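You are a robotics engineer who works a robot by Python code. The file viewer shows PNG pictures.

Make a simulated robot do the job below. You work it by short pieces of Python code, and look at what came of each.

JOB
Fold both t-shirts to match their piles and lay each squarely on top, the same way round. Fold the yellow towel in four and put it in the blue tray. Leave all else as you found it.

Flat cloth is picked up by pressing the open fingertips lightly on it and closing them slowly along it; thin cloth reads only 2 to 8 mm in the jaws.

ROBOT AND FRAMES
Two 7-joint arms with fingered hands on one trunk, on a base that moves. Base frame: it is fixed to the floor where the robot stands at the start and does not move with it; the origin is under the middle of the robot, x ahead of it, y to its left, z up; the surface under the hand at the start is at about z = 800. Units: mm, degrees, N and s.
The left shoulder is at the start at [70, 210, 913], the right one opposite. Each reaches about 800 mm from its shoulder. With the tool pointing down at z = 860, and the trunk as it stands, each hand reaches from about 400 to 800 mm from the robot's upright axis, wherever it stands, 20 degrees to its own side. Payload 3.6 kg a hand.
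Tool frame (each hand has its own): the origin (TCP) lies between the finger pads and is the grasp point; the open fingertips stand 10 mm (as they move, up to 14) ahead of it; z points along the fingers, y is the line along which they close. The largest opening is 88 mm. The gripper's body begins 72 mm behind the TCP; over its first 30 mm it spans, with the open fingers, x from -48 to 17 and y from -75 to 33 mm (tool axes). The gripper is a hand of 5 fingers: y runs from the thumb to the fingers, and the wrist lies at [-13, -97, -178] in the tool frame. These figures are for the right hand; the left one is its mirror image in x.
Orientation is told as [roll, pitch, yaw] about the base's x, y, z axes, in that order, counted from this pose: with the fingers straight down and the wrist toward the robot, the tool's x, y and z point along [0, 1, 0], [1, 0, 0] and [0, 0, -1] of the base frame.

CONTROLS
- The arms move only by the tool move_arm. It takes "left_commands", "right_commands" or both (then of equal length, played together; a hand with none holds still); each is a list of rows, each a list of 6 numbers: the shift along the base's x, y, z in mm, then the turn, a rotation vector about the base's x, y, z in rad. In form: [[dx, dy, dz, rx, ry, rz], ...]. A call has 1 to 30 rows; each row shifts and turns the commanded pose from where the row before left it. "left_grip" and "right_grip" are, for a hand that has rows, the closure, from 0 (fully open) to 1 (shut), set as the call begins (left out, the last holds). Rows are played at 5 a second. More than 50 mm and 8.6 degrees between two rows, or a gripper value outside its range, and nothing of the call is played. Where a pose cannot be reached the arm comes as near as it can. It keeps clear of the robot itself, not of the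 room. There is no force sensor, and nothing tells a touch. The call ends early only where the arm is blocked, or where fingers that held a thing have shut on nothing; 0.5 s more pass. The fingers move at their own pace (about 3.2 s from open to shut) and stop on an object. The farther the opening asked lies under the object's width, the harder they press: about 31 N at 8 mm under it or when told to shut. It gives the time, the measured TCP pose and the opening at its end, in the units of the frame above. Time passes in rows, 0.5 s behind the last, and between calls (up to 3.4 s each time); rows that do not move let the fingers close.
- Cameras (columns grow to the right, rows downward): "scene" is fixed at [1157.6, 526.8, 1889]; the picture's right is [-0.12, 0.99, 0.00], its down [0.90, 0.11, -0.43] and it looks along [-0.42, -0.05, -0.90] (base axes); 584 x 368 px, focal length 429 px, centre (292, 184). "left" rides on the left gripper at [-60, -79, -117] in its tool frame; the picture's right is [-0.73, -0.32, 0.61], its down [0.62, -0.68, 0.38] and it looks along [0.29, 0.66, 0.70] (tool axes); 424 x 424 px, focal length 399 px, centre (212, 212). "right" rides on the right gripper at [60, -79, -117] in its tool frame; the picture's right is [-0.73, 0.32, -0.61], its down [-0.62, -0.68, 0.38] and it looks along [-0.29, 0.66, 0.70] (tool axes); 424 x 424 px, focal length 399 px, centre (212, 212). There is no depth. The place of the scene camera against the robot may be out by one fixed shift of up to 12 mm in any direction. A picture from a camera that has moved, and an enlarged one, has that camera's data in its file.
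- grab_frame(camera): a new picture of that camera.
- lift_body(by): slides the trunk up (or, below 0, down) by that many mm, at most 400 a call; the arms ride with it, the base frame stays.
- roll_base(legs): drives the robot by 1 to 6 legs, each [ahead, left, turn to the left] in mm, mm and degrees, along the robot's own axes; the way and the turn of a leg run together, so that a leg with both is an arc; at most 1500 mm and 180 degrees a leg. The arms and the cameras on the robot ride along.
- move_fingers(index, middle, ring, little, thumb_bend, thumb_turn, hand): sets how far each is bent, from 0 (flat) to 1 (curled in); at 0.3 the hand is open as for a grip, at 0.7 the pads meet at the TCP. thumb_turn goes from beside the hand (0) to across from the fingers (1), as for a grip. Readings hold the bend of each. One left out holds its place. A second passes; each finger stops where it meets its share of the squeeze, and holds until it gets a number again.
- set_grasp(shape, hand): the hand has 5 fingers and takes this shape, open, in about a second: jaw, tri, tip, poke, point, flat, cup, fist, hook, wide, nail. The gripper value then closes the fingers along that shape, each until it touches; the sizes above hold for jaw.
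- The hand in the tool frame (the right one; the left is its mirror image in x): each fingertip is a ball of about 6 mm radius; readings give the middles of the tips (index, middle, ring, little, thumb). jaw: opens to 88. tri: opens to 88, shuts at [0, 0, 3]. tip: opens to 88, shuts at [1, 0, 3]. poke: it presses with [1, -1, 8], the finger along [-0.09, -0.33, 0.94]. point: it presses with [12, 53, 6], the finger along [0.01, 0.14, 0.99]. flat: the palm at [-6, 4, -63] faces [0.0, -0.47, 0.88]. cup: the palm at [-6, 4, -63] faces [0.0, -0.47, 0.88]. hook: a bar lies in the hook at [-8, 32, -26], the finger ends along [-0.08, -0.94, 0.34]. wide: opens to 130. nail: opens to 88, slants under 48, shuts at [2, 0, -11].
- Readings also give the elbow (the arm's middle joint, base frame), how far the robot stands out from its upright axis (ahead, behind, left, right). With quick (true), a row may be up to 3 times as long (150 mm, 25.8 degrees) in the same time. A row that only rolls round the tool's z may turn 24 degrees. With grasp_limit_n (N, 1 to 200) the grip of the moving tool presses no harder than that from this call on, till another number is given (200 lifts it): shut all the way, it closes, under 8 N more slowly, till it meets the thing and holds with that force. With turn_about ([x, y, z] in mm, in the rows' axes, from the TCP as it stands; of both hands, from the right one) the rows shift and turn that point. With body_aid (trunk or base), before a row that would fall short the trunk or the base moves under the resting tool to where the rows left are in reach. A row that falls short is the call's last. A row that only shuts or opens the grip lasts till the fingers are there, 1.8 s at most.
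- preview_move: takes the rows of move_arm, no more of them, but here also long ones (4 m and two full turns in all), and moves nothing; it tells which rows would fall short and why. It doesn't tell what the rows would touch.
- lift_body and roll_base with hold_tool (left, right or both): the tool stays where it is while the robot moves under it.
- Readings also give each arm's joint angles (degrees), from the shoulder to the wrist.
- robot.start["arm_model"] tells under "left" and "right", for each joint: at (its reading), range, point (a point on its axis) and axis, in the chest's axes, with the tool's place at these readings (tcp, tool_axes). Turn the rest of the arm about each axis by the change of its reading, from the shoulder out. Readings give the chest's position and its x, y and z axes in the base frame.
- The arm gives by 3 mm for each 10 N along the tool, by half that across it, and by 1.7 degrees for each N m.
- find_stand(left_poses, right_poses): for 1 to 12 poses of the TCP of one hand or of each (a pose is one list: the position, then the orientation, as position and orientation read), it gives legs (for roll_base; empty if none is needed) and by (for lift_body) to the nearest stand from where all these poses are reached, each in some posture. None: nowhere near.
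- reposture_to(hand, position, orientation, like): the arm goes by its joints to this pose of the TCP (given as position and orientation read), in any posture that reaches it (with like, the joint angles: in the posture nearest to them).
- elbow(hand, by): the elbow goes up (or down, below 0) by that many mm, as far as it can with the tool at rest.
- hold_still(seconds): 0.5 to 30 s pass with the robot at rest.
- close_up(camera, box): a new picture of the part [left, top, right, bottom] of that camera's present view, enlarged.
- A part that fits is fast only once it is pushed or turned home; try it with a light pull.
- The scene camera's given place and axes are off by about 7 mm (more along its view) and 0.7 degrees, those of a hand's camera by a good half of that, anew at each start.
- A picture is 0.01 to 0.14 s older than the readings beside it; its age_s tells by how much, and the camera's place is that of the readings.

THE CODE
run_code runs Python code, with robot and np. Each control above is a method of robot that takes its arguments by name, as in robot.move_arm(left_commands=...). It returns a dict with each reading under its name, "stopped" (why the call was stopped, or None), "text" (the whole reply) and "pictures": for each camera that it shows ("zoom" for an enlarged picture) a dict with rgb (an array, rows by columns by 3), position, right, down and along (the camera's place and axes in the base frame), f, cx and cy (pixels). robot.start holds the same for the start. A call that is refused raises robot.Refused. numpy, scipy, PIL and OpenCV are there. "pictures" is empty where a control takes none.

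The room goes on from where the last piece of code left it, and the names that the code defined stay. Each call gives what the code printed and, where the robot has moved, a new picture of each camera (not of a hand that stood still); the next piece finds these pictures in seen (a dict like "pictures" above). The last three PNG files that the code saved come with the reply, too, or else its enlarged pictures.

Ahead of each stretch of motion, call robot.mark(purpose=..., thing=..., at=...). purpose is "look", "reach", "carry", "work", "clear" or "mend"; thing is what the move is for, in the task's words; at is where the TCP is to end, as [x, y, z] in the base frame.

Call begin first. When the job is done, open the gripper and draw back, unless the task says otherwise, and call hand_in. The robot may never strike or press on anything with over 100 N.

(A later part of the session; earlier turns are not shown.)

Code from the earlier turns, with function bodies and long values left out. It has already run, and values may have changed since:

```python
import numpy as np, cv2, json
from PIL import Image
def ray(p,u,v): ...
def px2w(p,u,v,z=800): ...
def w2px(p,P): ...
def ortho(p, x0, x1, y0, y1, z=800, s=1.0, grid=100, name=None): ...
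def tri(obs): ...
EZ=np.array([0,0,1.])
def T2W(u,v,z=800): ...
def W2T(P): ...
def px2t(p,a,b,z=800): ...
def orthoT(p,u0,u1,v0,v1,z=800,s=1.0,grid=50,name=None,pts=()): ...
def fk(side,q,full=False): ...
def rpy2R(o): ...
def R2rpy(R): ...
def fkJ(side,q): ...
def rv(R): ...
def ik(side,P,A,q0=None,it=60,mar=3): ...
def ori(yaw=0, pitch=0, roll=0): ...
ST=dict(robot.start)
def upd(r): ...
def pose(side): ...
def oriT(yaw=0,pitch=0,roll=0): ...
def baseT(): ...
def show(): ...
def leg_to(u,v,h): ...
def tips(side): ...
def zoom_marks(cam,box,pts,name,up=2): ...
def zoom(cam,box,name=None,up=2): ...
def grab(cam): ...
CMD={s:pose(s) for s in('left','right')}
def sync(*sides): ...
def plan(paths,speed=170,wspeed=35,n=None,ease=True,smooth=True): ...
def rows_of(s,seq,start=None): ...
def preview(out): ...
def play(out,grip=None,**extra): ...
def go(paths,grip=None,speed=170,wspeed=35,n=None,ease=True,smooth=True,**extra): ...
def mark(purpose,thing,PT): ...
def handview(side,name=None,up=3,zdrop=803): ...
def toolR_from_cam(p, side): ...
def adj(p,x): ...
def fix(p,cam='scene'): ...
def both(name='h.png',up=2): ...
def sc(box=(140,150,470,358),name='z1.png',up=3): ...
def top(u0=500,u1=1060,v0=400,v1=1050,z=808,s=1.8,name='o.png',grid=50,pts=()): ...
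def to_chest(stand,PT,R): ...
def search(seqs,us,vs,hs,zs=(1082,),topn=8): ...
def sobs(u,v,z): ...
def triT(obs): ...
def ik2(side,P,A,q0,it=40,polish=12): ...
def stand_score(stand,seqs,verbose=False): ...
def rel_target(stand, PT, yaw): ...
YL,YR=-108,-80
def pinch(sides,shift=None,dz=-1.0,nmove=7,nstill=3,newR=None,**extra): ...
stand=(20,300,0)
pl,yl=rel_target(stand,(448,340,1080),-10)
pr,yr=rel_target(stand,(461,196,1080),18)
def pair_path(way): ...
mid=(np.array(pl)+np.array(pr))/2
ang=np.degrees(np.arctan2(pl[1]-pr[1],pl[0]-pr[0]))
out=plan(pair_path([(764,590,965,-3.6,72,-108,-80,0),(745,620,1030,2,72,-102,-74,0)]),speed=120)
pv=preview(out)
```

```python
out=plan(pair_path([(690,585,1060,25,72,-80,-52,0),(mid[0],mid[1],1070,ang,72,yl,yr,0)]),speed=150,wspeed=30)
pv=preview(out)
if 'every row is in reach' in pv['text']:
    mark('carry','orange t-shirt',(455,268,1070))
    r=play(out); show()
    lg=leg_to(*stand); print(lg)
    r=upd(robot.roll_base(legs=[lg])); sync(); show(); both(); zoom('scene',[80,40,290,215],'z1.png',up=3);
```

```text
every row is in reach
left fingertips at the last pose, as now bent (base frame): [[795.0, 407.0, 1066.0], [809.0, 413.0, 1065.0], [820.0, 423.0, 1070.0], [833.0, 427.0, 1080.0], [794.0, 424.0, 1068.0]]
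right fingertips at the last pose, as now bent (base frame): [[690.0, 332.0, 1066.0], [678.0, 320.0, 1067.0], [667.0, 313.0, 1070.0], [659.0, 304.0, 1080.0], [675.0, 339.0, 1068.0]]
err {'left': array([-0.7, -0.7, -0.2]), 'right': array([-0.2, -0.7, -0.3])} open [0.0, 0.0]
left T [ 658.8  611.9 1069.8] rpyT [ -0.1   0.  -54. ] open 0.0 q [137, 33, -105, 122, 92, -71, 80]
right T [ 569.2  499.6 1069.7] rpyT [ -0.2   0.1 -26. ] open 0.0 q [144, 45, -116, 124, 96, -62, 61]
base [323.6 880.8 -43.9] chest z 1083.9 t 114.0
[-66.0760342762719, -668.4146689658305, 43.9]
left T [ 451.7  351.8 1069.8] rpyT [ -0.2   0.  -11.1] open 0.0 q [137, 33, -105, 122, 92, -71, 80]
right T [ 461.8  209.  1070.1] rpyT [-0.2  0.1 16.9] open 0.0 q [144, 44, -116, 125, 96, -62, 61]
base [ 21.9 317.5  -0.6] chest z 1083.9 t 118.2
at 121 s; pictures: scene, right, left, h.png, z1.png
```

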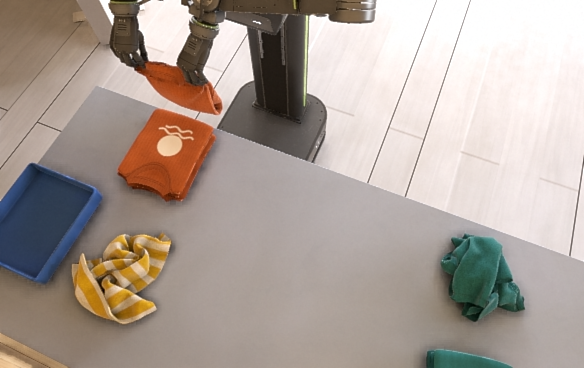

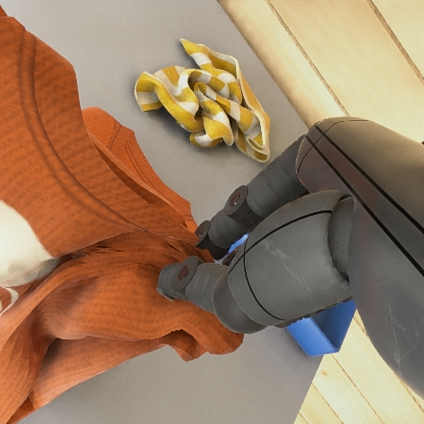

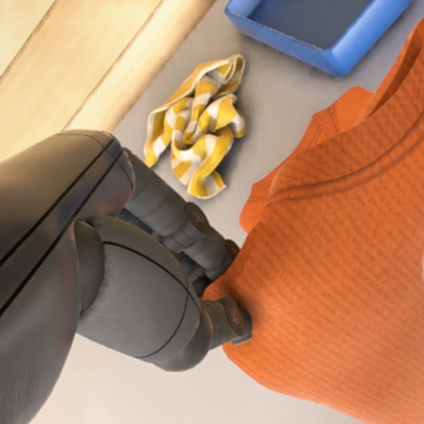

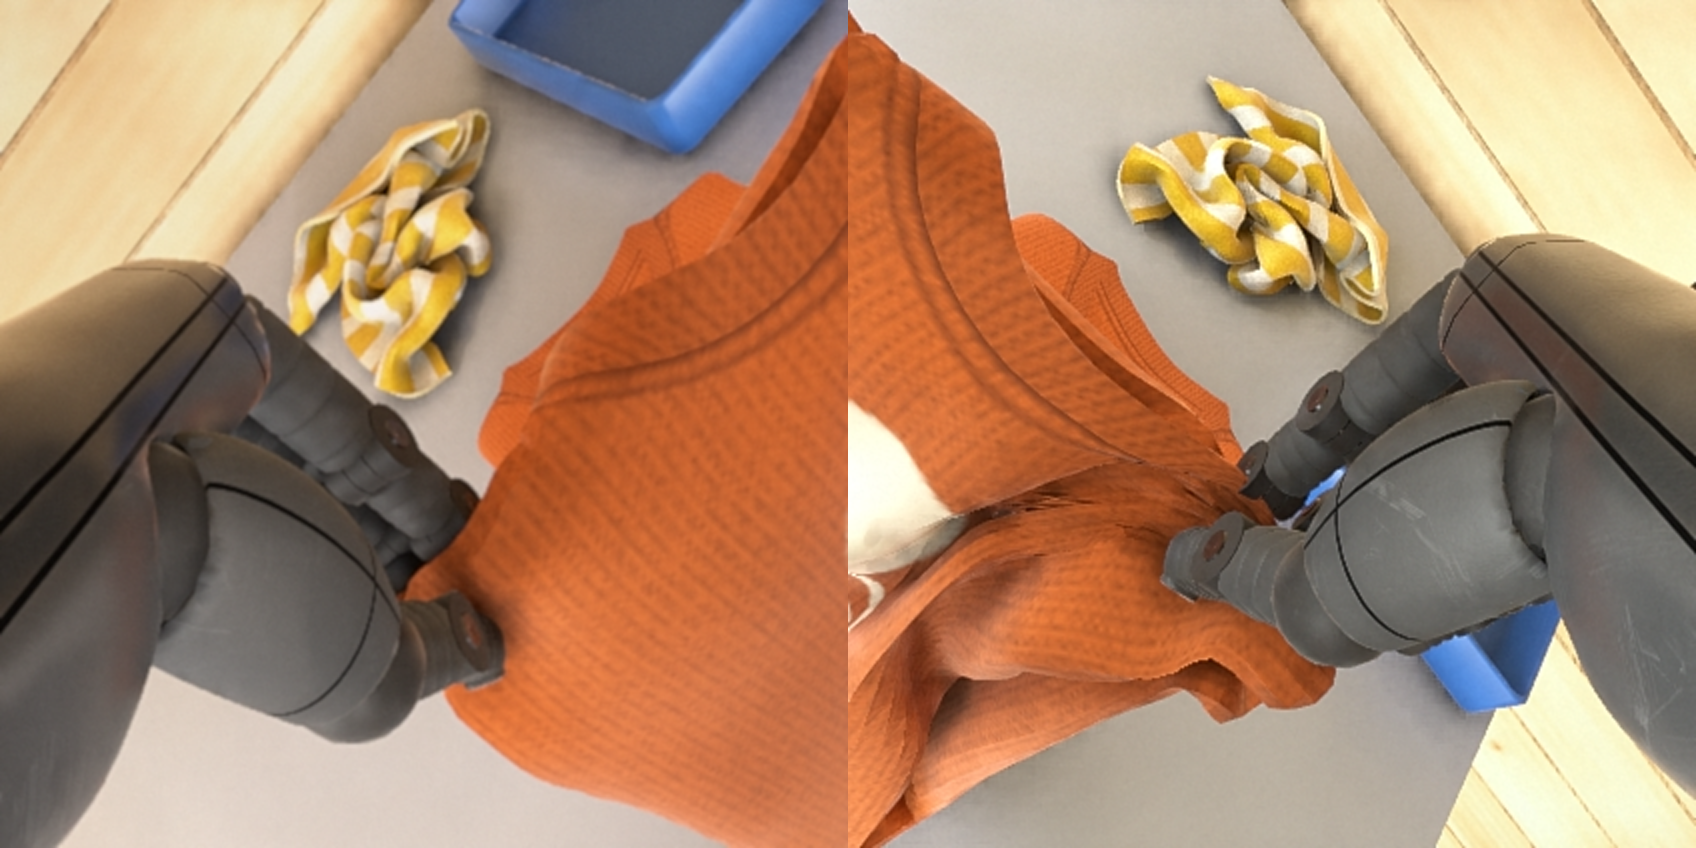

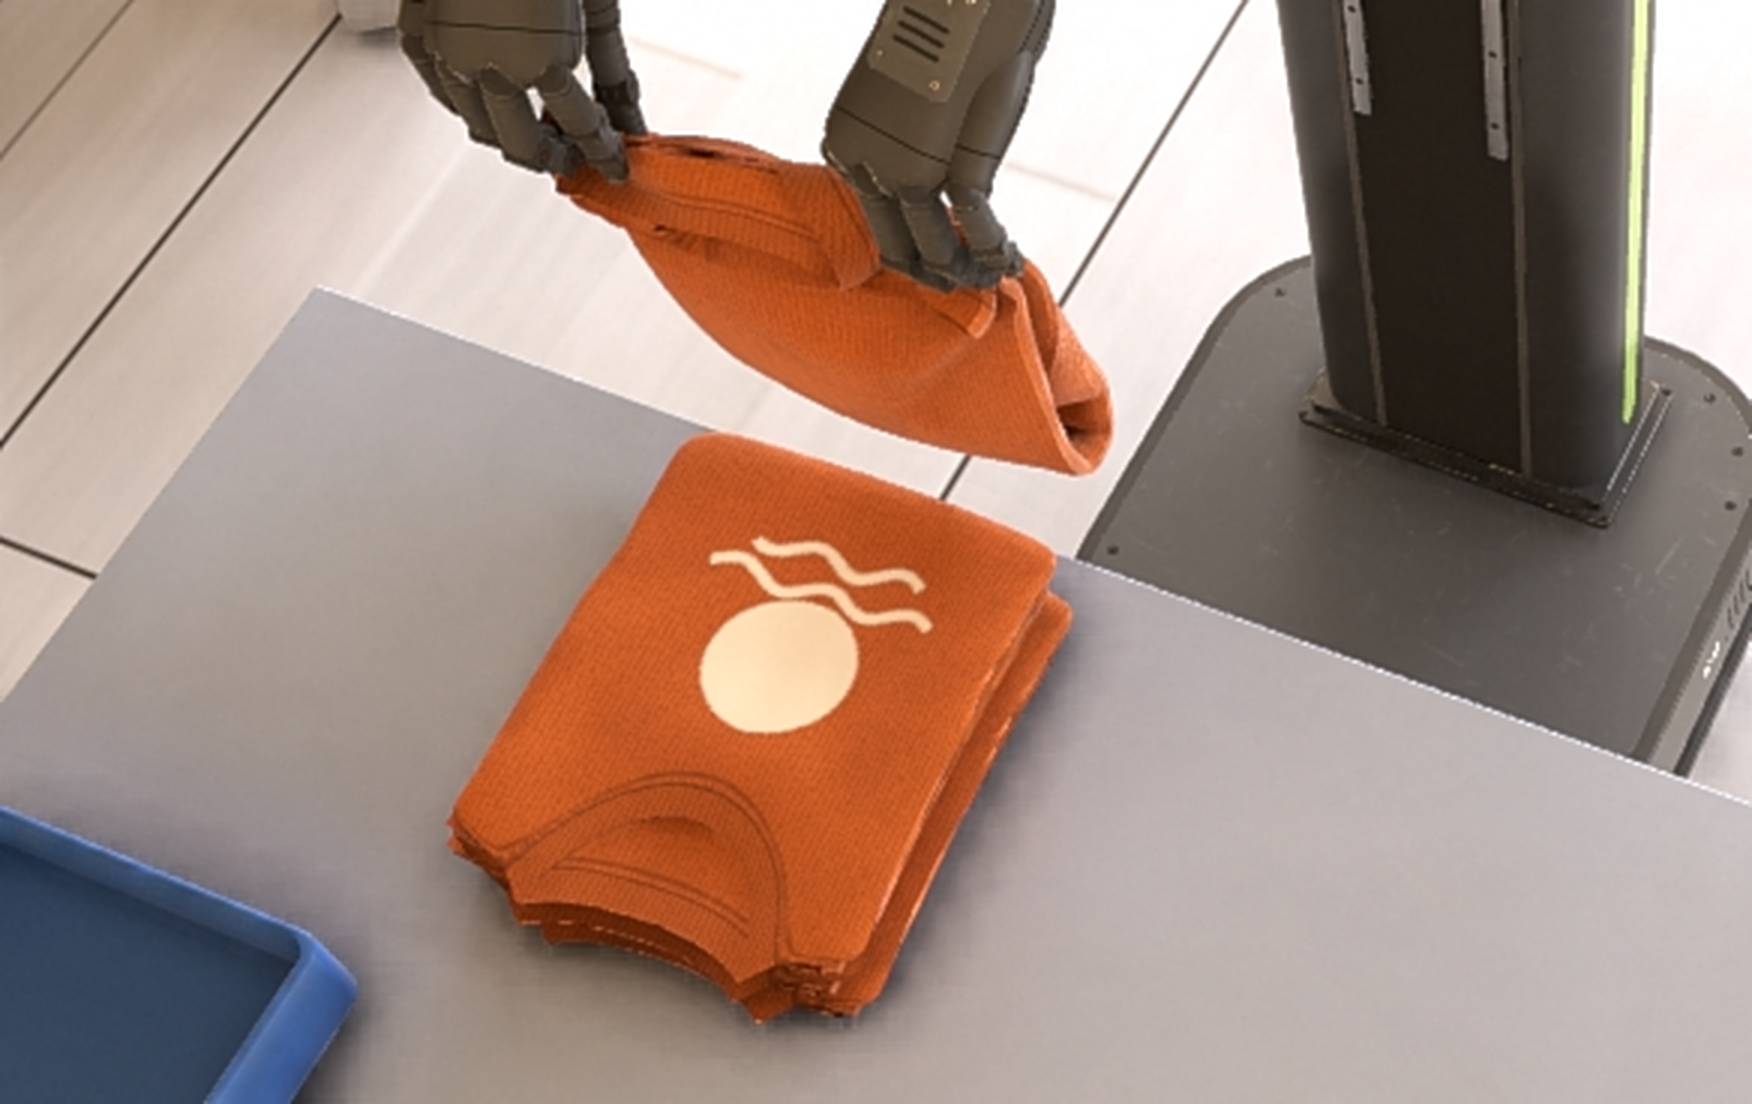

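```python
print(ST['left_fingertips'],ST['right_fingertips'])
z=zoom('scene',[80,40,290,215])
for zz in (880,900,920): print(zz,[px2t(z,a/3,b/3,zz) for a,b in [(1090,473),(900,425),(740,358),(1110,410)]])
```

```text
[[-6.3, 2.6, 4.3], [11.2, 6.0, 5.5], [24.2, 1.3, 1.0], [35.9, -0.1, -10.0], [3.8, -10.7, 1.2]] [[6.3, 4.9, 3.9], [-10.9, -0.4, 1.8], [-22.8, -1.5, -0.4], [-34.9, -0.7, -9.6], [9.1, -8.9, 2.2]]
880 [array([424.8, 362.6, 880. ]), array([434.2, 272.1, 880. ]), array([429.4, 187.3, 880. ]), array([391. , 355.7, 880. ])]
900 [array([435.8, 371.6, 900. ]), array([445. , 282.9, 900. ]), array([440.3, 199.8, 900. ]), array([402.7, 364.8, 900. ])]
920 [array([446.9, 380.6, 920. ]), array([455.9, 293.7, 920. ]), array([451.2, 212.3, 920. ]), array([414.4, 374. , 920. ])]
at 125 s; pictures: 207_zoom.png
```

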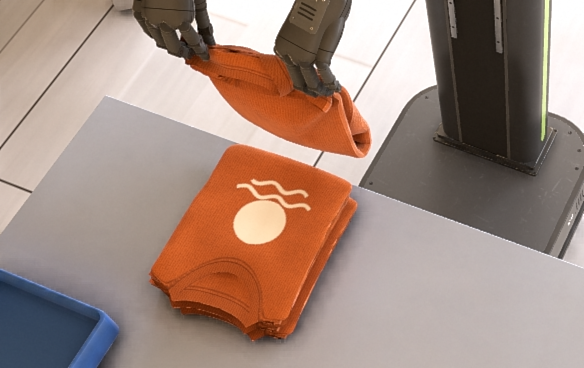

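```python
mark('carry','orange t-shirt',(616,343,882))
out=plan({'left':[((478,340,1028),oriT(-10)),((555,341,970),oriT(-10)),((613,343,884),oriT(-10))],
          'right':[((488,195,1028),oriT(18)),((566,196,970),oriT(18)),((625,197,884),oriT(18))]},speed=130)
r=play(out); show(); print(ST['left_fingertips'],ST['right_fingertips'])
both(); zoom('scene',[80,70,270,215],'z1.png',up=3); top(400,760,100,450,z=875,s=2.6,grid=20);
```

```text
err {'left': array([-0.9, -1.5,  3.1]), 'right': array([-1. , -0.2,  1.8])} open [0.0, 0.0]
left T [612.1 341.5 887.1] rpyT [  0.    0.2 -10.1] open 0.0 q [111, 20, -121, 95, 69, -50, 77]
right T [624.  196.8 885.8] rpyT [-0.  -0.1 17.9] open 0.0 q [112, 33, -125, 96, 75, -40, 55]
base [ 21.9 317.6  -0.6] chest z 1083.8 t 128.6
[[-6.3, 2.6, 4.3], [11.5, 5.2, 5.4], [24.2, 1.3, 1.0], [35.9, -0.1, -10.0], [3.8, -10.7, 1.2]] [[6.3, 4.9, 3.9], [-10.9, -0.4, 1.8], [-22.8, -1.5, -0.4], [-34.9, -0.7, -9.6], [9.1, -8.9, 2.2]]
at 129 s; pictures: scene, right, left, h.png, z1.png, o.png
```

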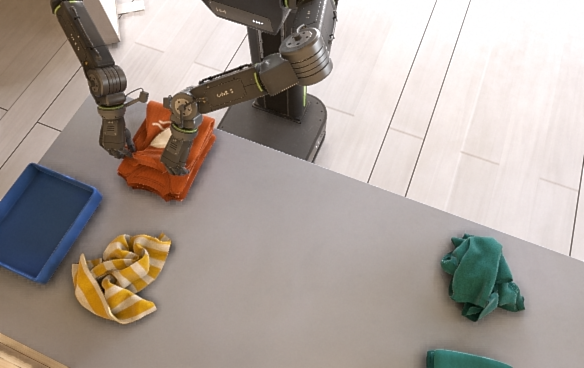

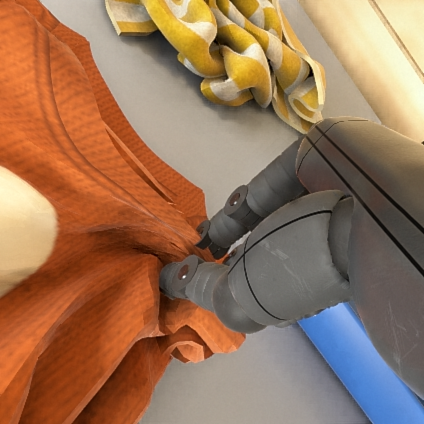

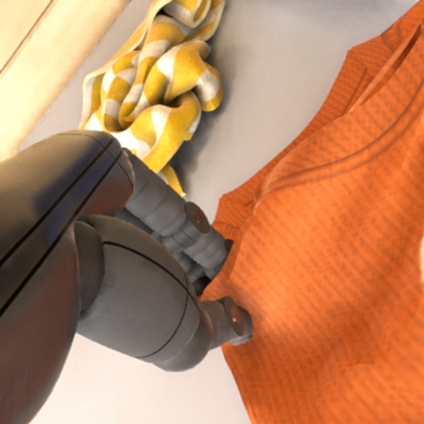

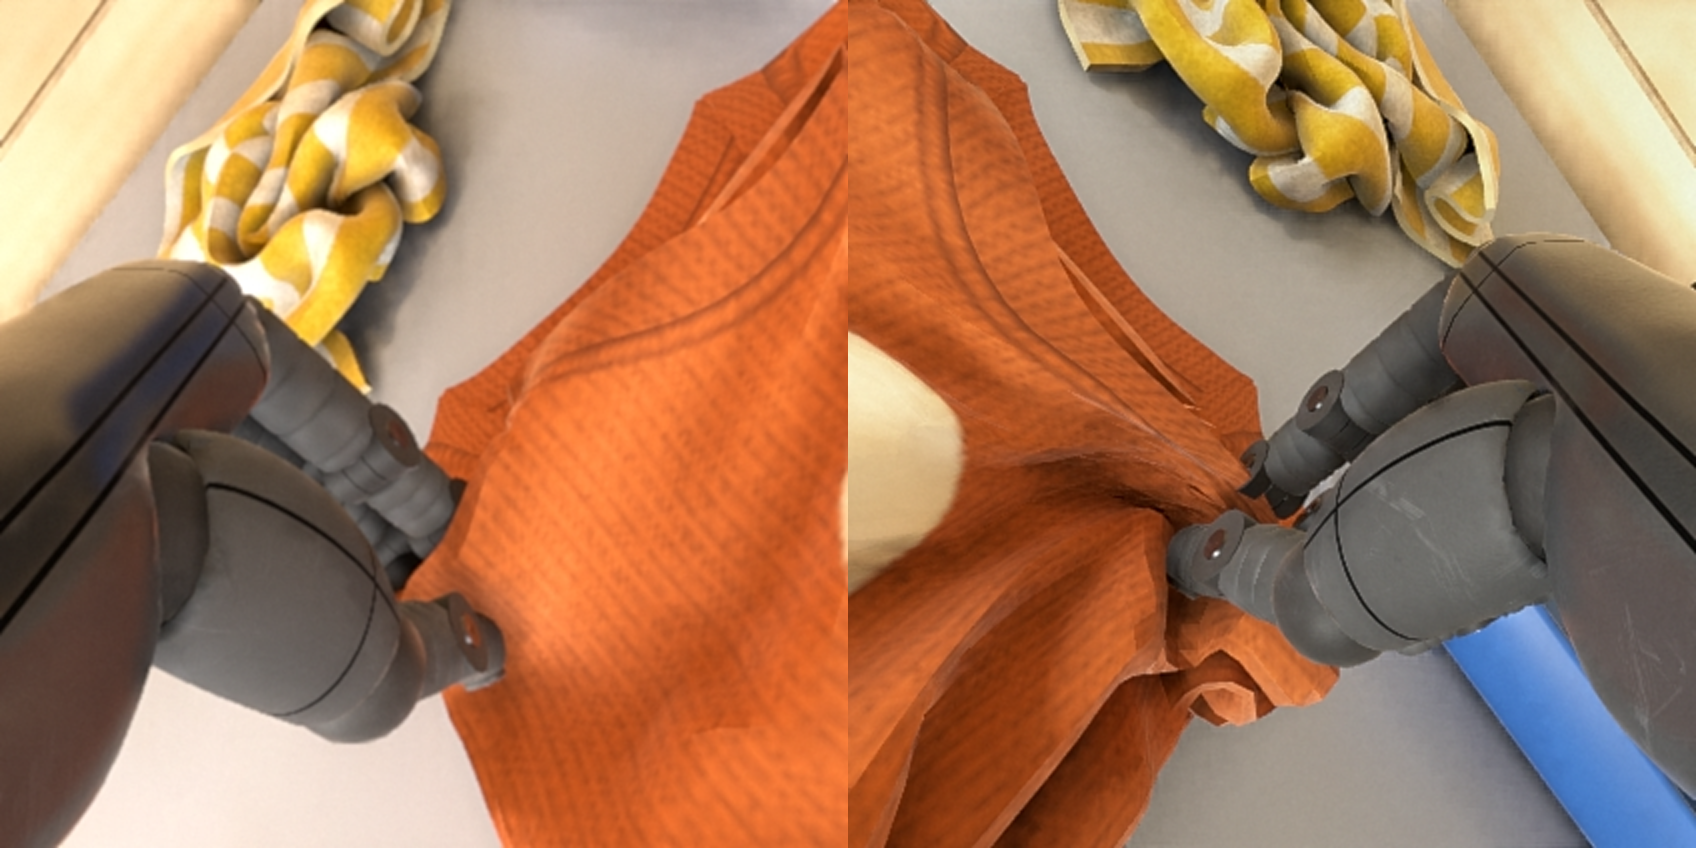

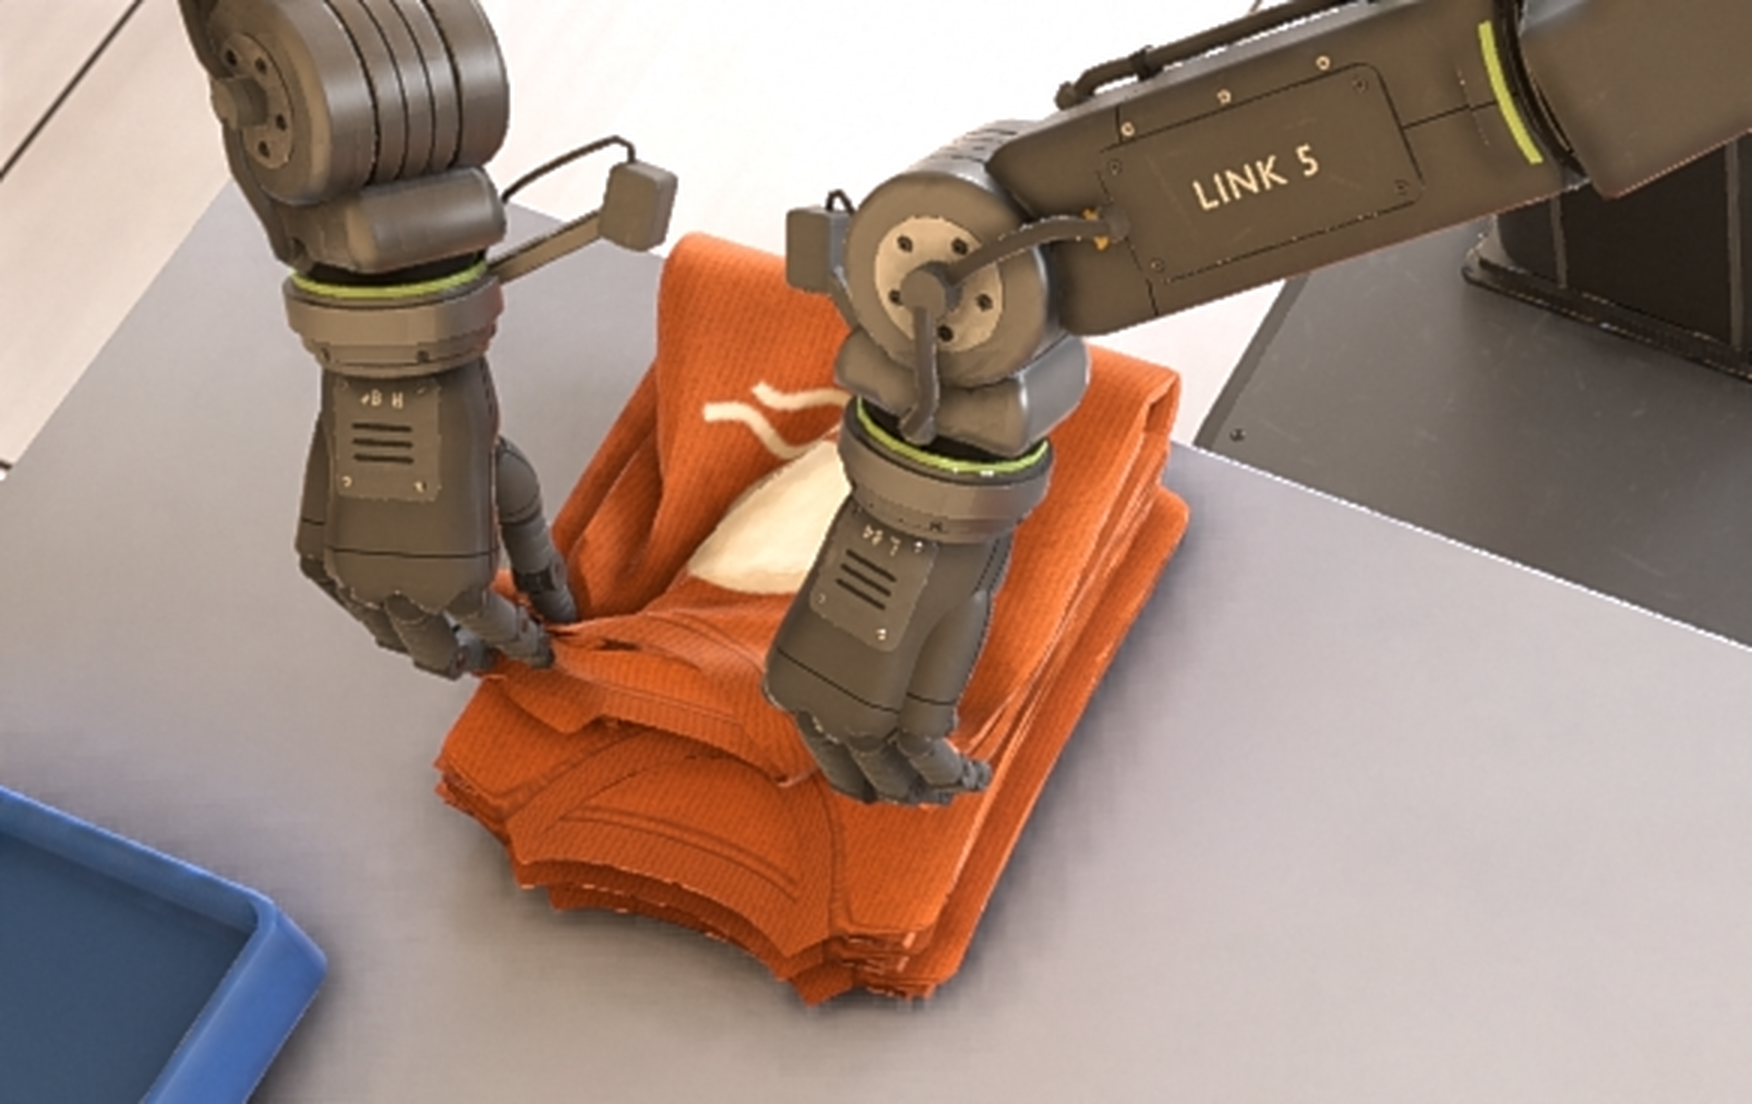

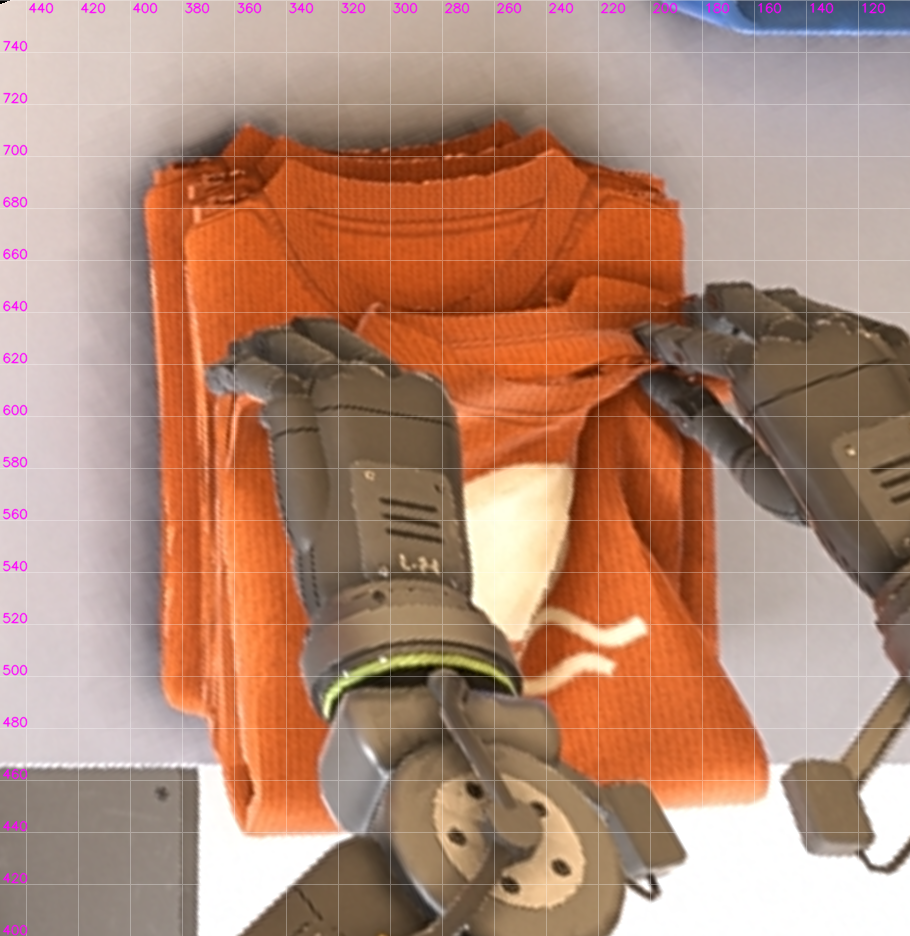

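```python
mark('clear','orange t-shirt',(650,345,935))
r=go({'left':[((646,346,884),oriT(-8))],'right':[((654,198,884),oriT(15))]},grip={'left':0.4,'right':0.4},n=10,ease=False); show()
both('h0.png')
r=go({'left':[((648,352,915),oriT(-6)),((660,420,985),oriT(-5))],'right':[((656,194,915),oriT(12)),((660,110,985),oriT(8))]},speed=130); show()
both(); zoom('scene',[80,70,270,215],'z1.png',up=3); top(400,760,100,450,z=878,s=2.6,grid=20);
```

```text
err {'left': array([ 0.2, -1.2, -0.1]), 'right': array([-0.5, -0.8, -0.3])} open [52.8, 52.2]
left T [646.2 344.8 883.9] rpyT [ 0.2  0.3 -8.2] open 52.8 q [108, 18, -120, 86, 72, -50, 72]
right T [653.5 197.2 883.7] rpyT [ 0.2  0.2 15.2] open 52.2 q [110, 30, -123, 87, 79, -40, 52]
base [ 21.9 317.6  -0.6] chest z 1083.7 t 131.6
err {'left': array([ 0.5, -0.7, -0.9]), 'right': array([ 0.2, -1.3, -0.5])} open [53.0, 52.8]
left T [660.5 419.3 984.1] rpyT [ 0.1 -0.1 -5.1] open 53.0 q [118, 28, -118, 86, 85, -55, 57]
right T [660.2 108.7 984.5] rpyT [ 0.  -0.2  8. ] open 52.8 q [119, 40, -120, 86, 90, -51, 40]
base [ 21.9 317.6  -0.6] chest z 1083.5 t 133.9
at 134 s; pictures: scene, right, left, h.png, z1.png, o.png
```

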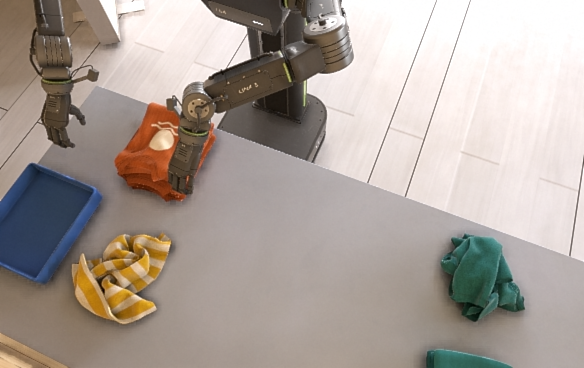

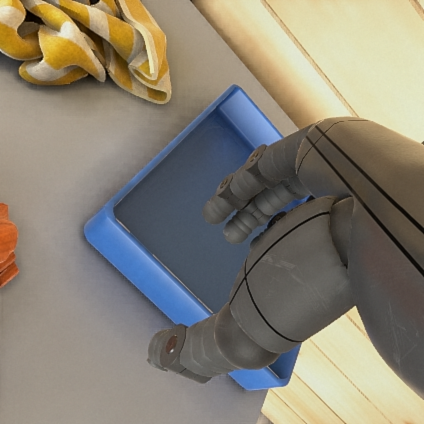

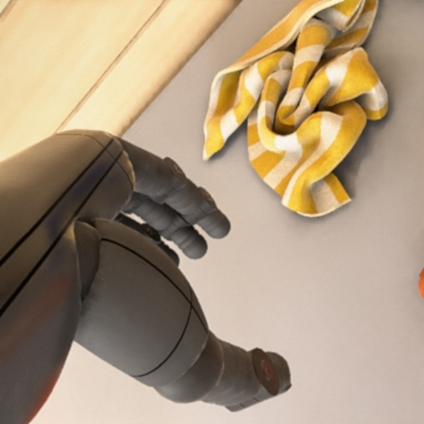

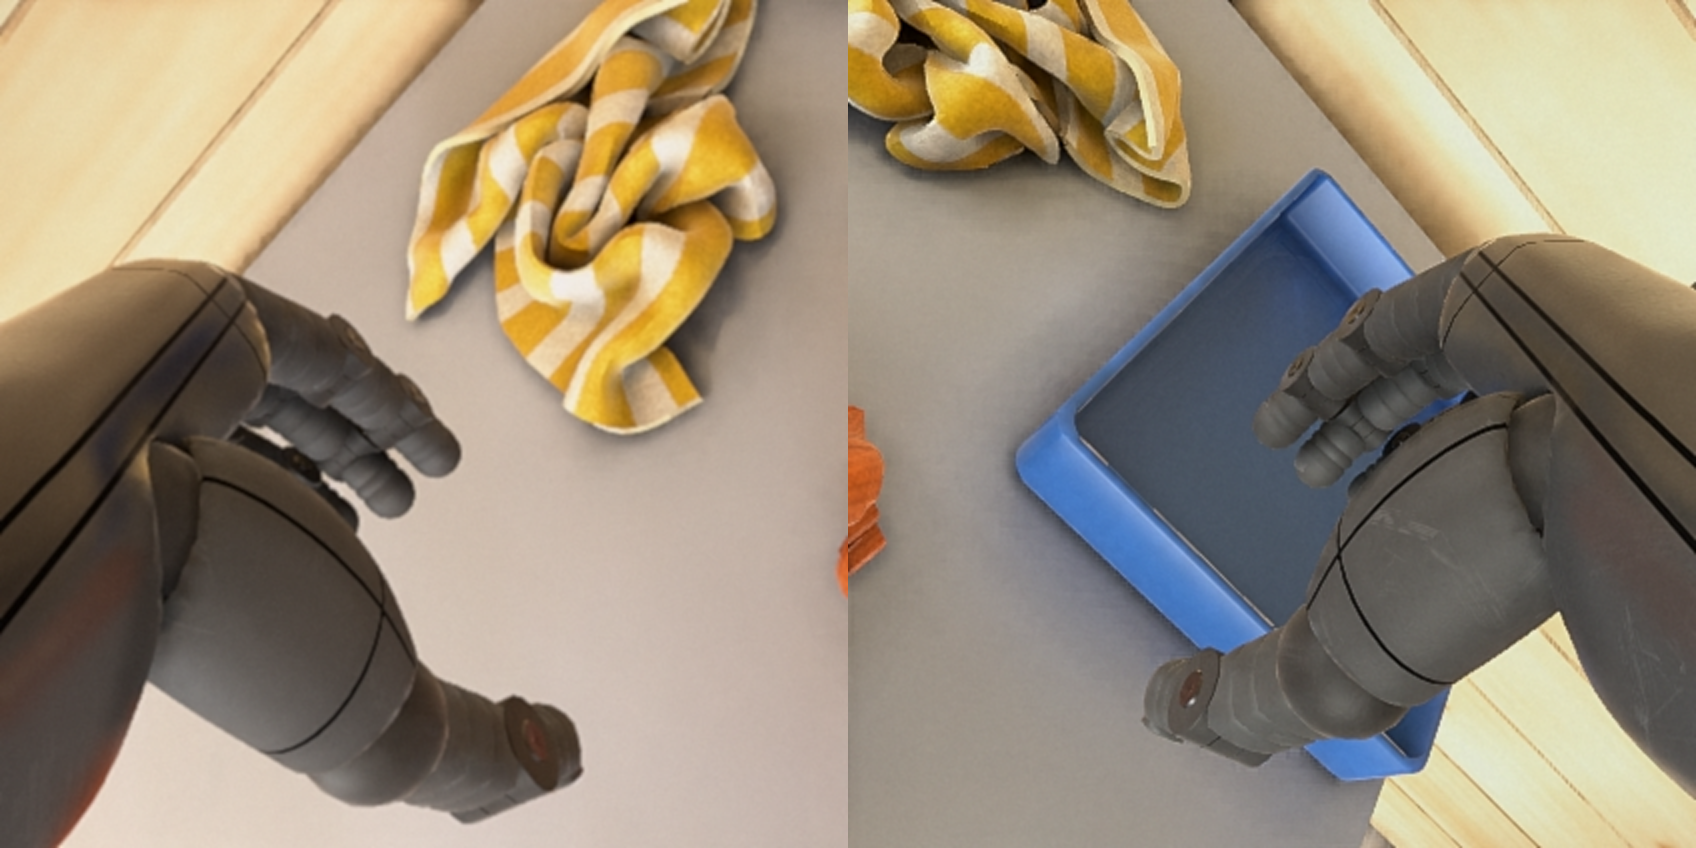

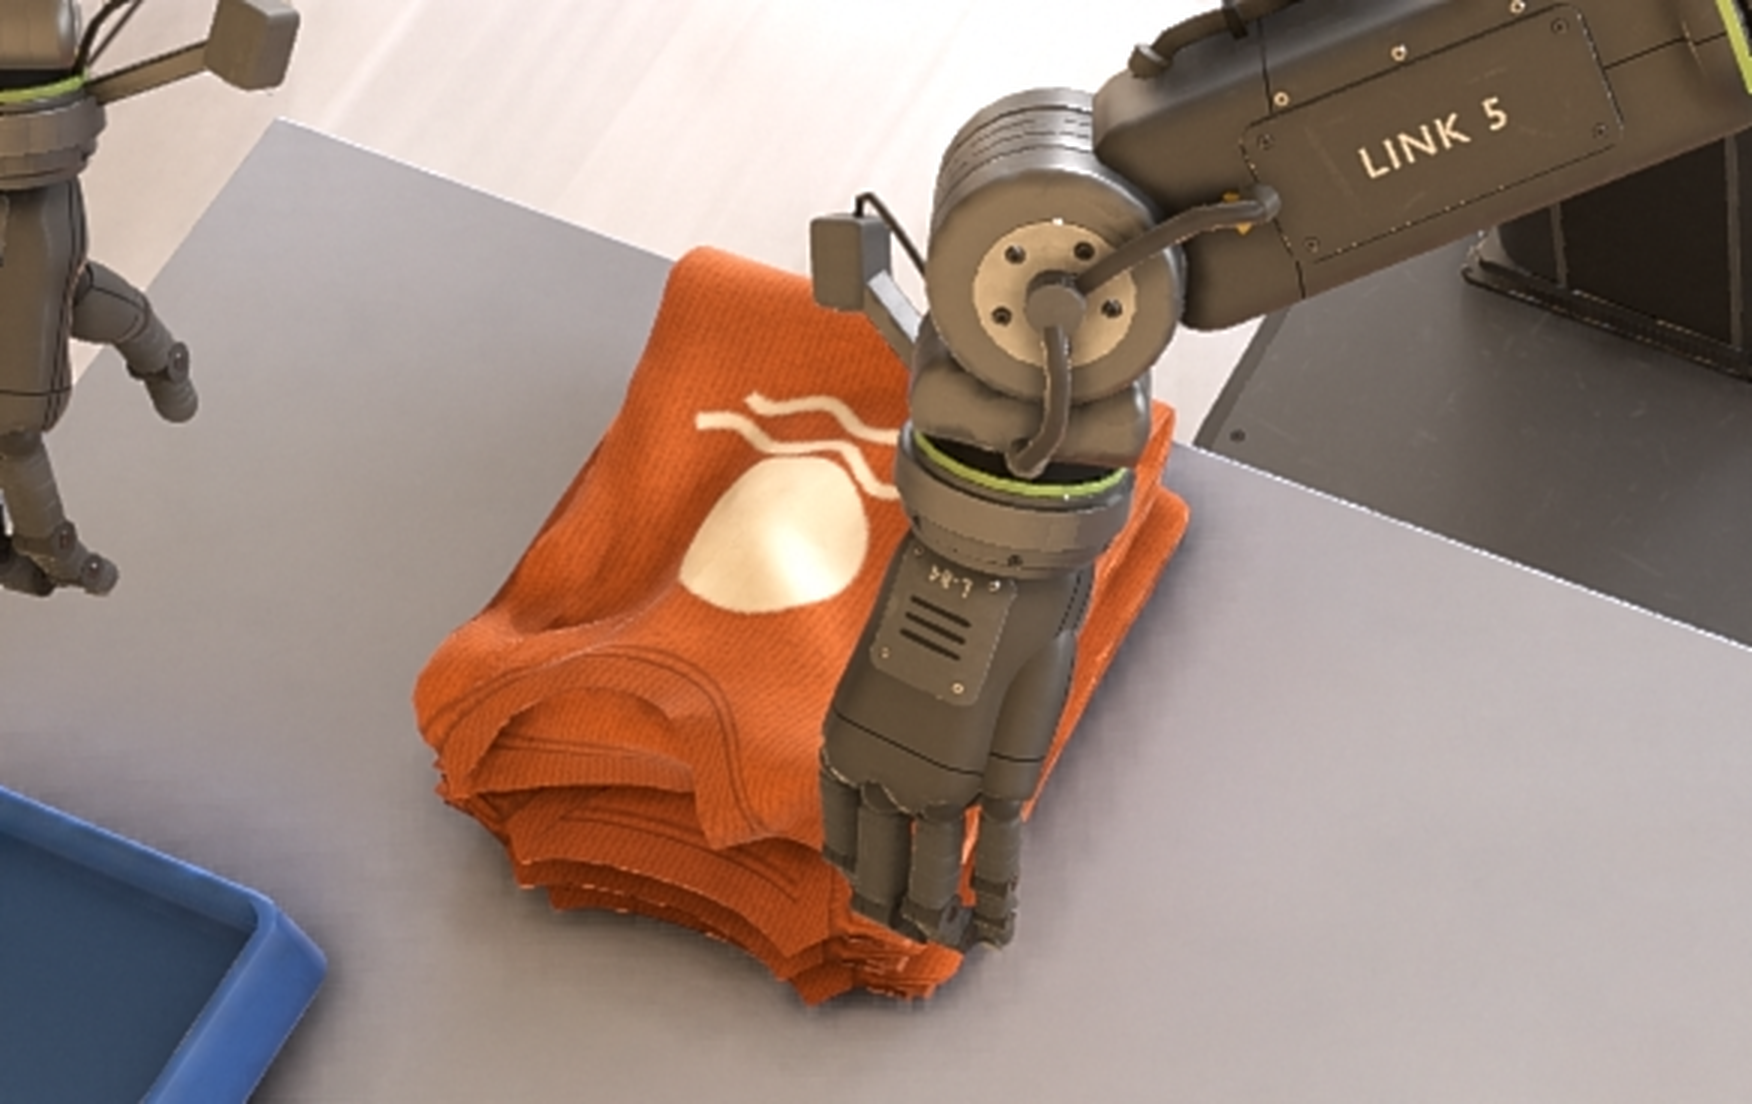

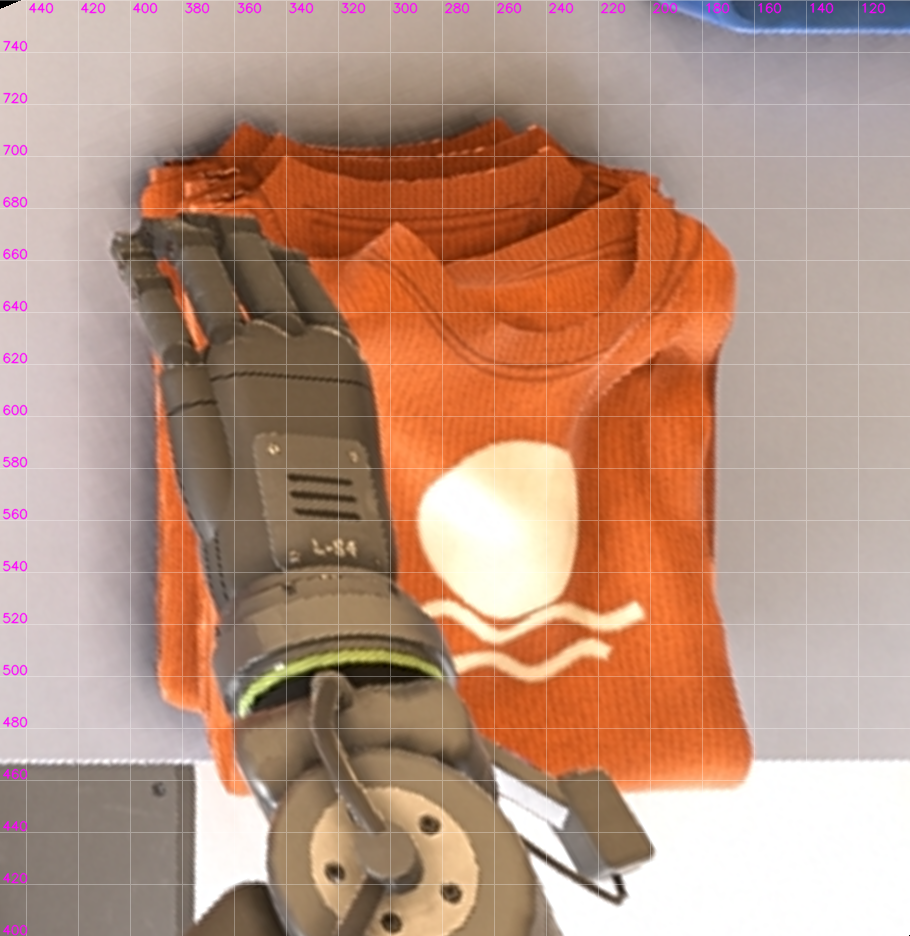

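```python
L=grab('left'); R=grab('right')
t1=zoom('scene',[50,226,190,330])
print('A',triT([(t1,1268/3,882/3),(L,412/2,320/2)]))
print('B',triT([(t1,482/3,295/3),(R,(1155-848)/2,150/2)]))
print('bend',triT([(t1,900/3,1028/3),(L,435/2,150/2)]))
print('C',triT([(t1,1326/3,72/3),(L,702/2,402/2)]))
print('low fold',triT([(t1,370/3,403/3),(R,(1183-848)/2,203/2)]))
orthoT(t1,740,1080,150,490,z=830,s=3,grid=20,name='o.png');
zoom('right',[60,0,200,140],'r.png'); zoom('left',[180,0,400,220],'l.png');
```

```text
A (array([950.9, 441.6, 799.1]), array([0.4, 0.4]))
B (array([906. , 213.8, 839.8]), array([1.5, 1.5]))
bend (array([1014.2,  373.7,  820.4]), array([13.6, 13.6]))
C (array([772.6, 356.5, 799. ]), array([1.7, 1.7]))
low fold (array([935.8, 187.3, 807.2]), array([0.3, 0.3]))
at 134 s; pictures: o.png, r.png, l.png
```

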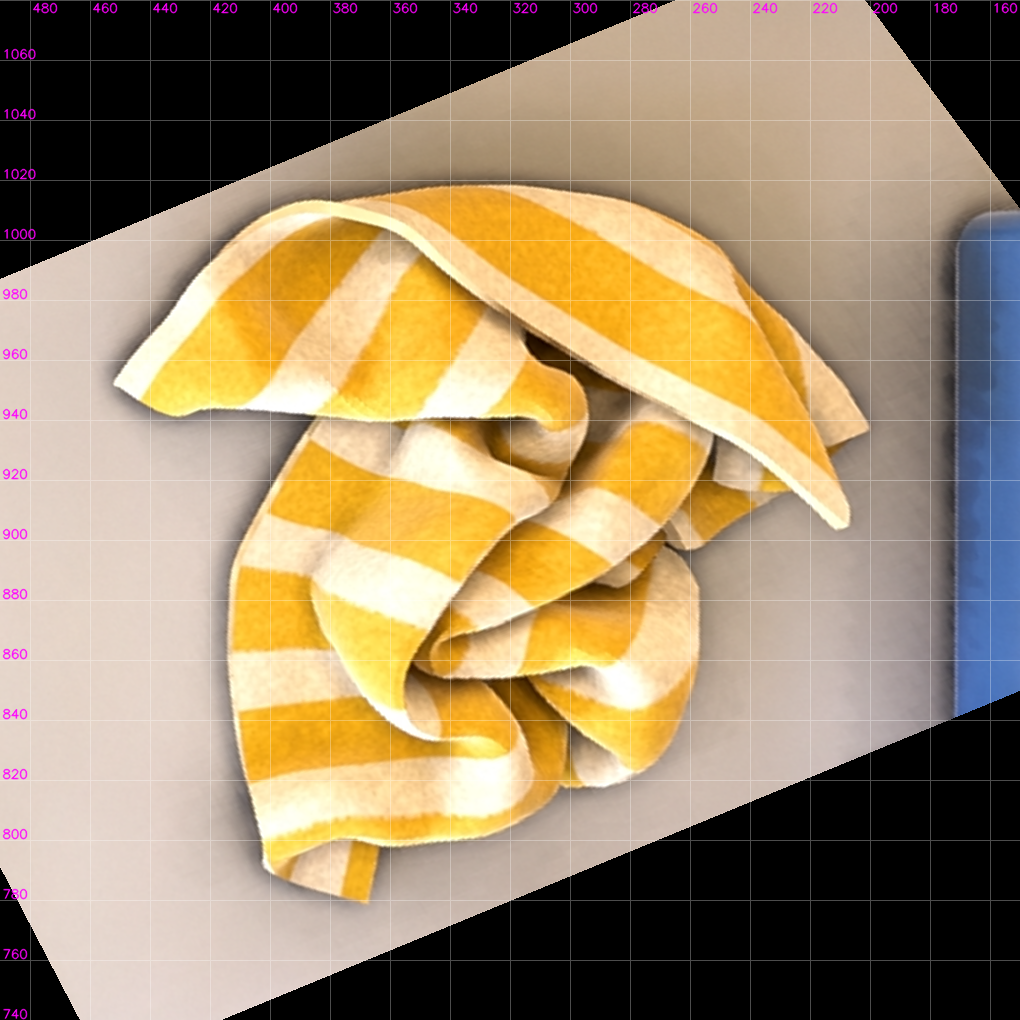

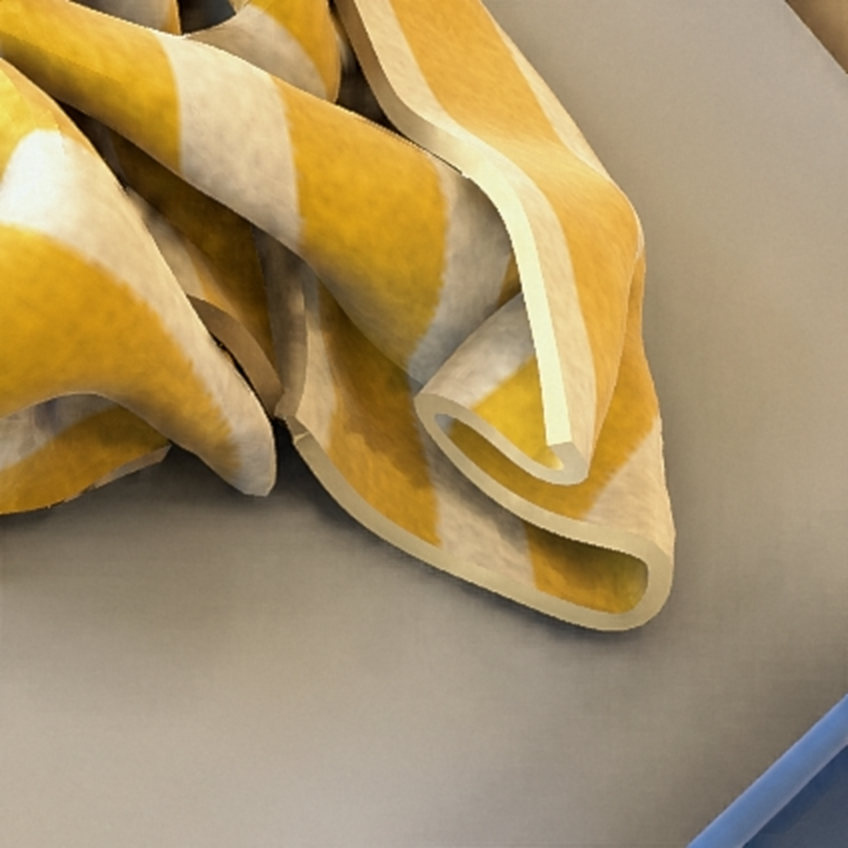

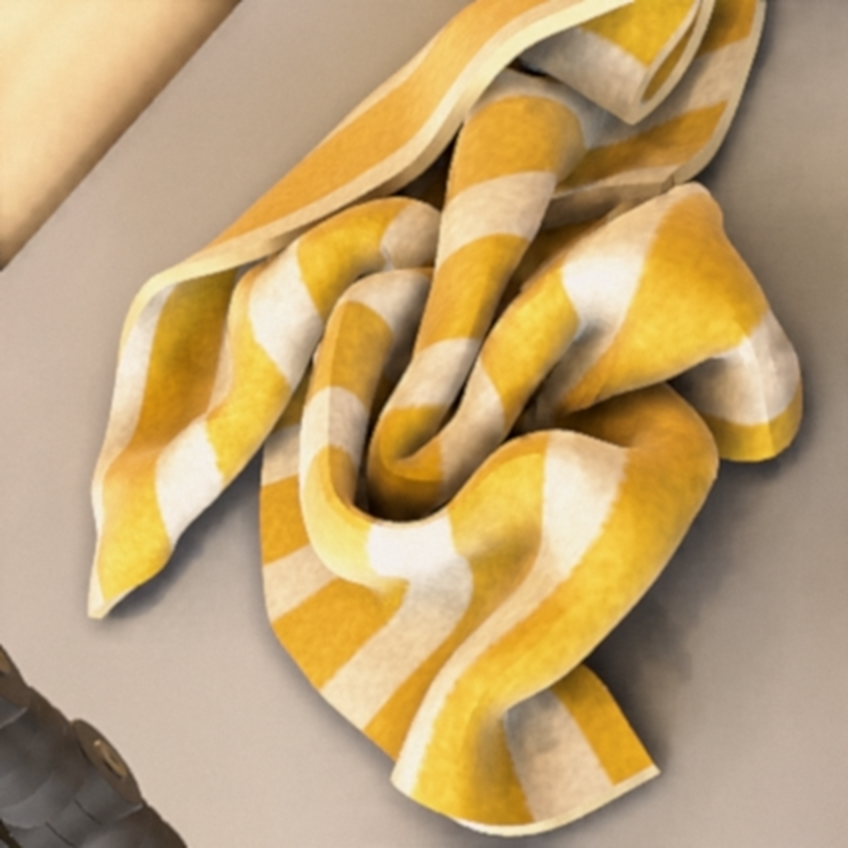

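```python
mark('reach','yellow towel',(955,418,850))
r=upd(robot.roll_base(legs=[leg_to(255,375,0)])); sync(); show()
out=plan({'left':[((955,418,850),oriT(-10,1))],'right':[((908,224,876),oriT(0,20))]},speed=150)
pv=preview(out)
if 'every row is in reach' in pv['text']:
    r=play(out,grip={'left':0.48,'right':0.55}); show()
    Lp,a=handview('left',up=2,zdrop=803); Rp,b=handview('right',up=2,zdrop=None); Image.fromarray(np.hstack([a,b])).save('h.png')
```

```text
left T [895.6 483.6 984.4] rpyT [ 0.1 -0.1 -4.5] open 53.0 q [118, 28, -118, 86, 85, -55, 57]
right T [898.2 172.3 984.8] rpyT [-0.1 -0.2  8.6] open 52.8 q [119, 40, -120, 86, 90, -51, 40]
base [262.  372.1  -0.4] chest z 1083.4 t 136.6
every row is in reach
left fingertips at the last pose, as now bent (base frame): [[1059.0, 129.0, 847.0], [1065.0, 143.0, 846.0], [1072.0, 155.0, 850.0], [1078.0, 166.0, 860.0], [1002.0, 162.0, 846.0]]
right fingertips at the last pose, as now bent (base frame): [[967.0, -31.0, 884.0], [964.0, -44.0, 884.0], [958.0, -57.0, 886.0], [953.0, -69.0, 897.0], [906.0, -19.0, 861.0]]
err {'left': array([ 0.1, -0.4, -0.5]), 'right': array([ 0.1, -0.1, -0.4])} open [45.6, 39.6]
left T [955.1 417.6 849.5] rpyT [ -0.1  -0.9 -10. ] open 45.6 q [98, 12, -118, 61, 80, -42, 52]
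right T [908.1 223.9 875.6] rpyT [ -0.1 -20.    0.3] open 39.6 q [104, 36, -122, 100, 31, -51, 97]
base [262.  372.1  -0.4] chest z 1083.5 t 138.5
at 139 s; pictures: scene, right, left, h.png
```

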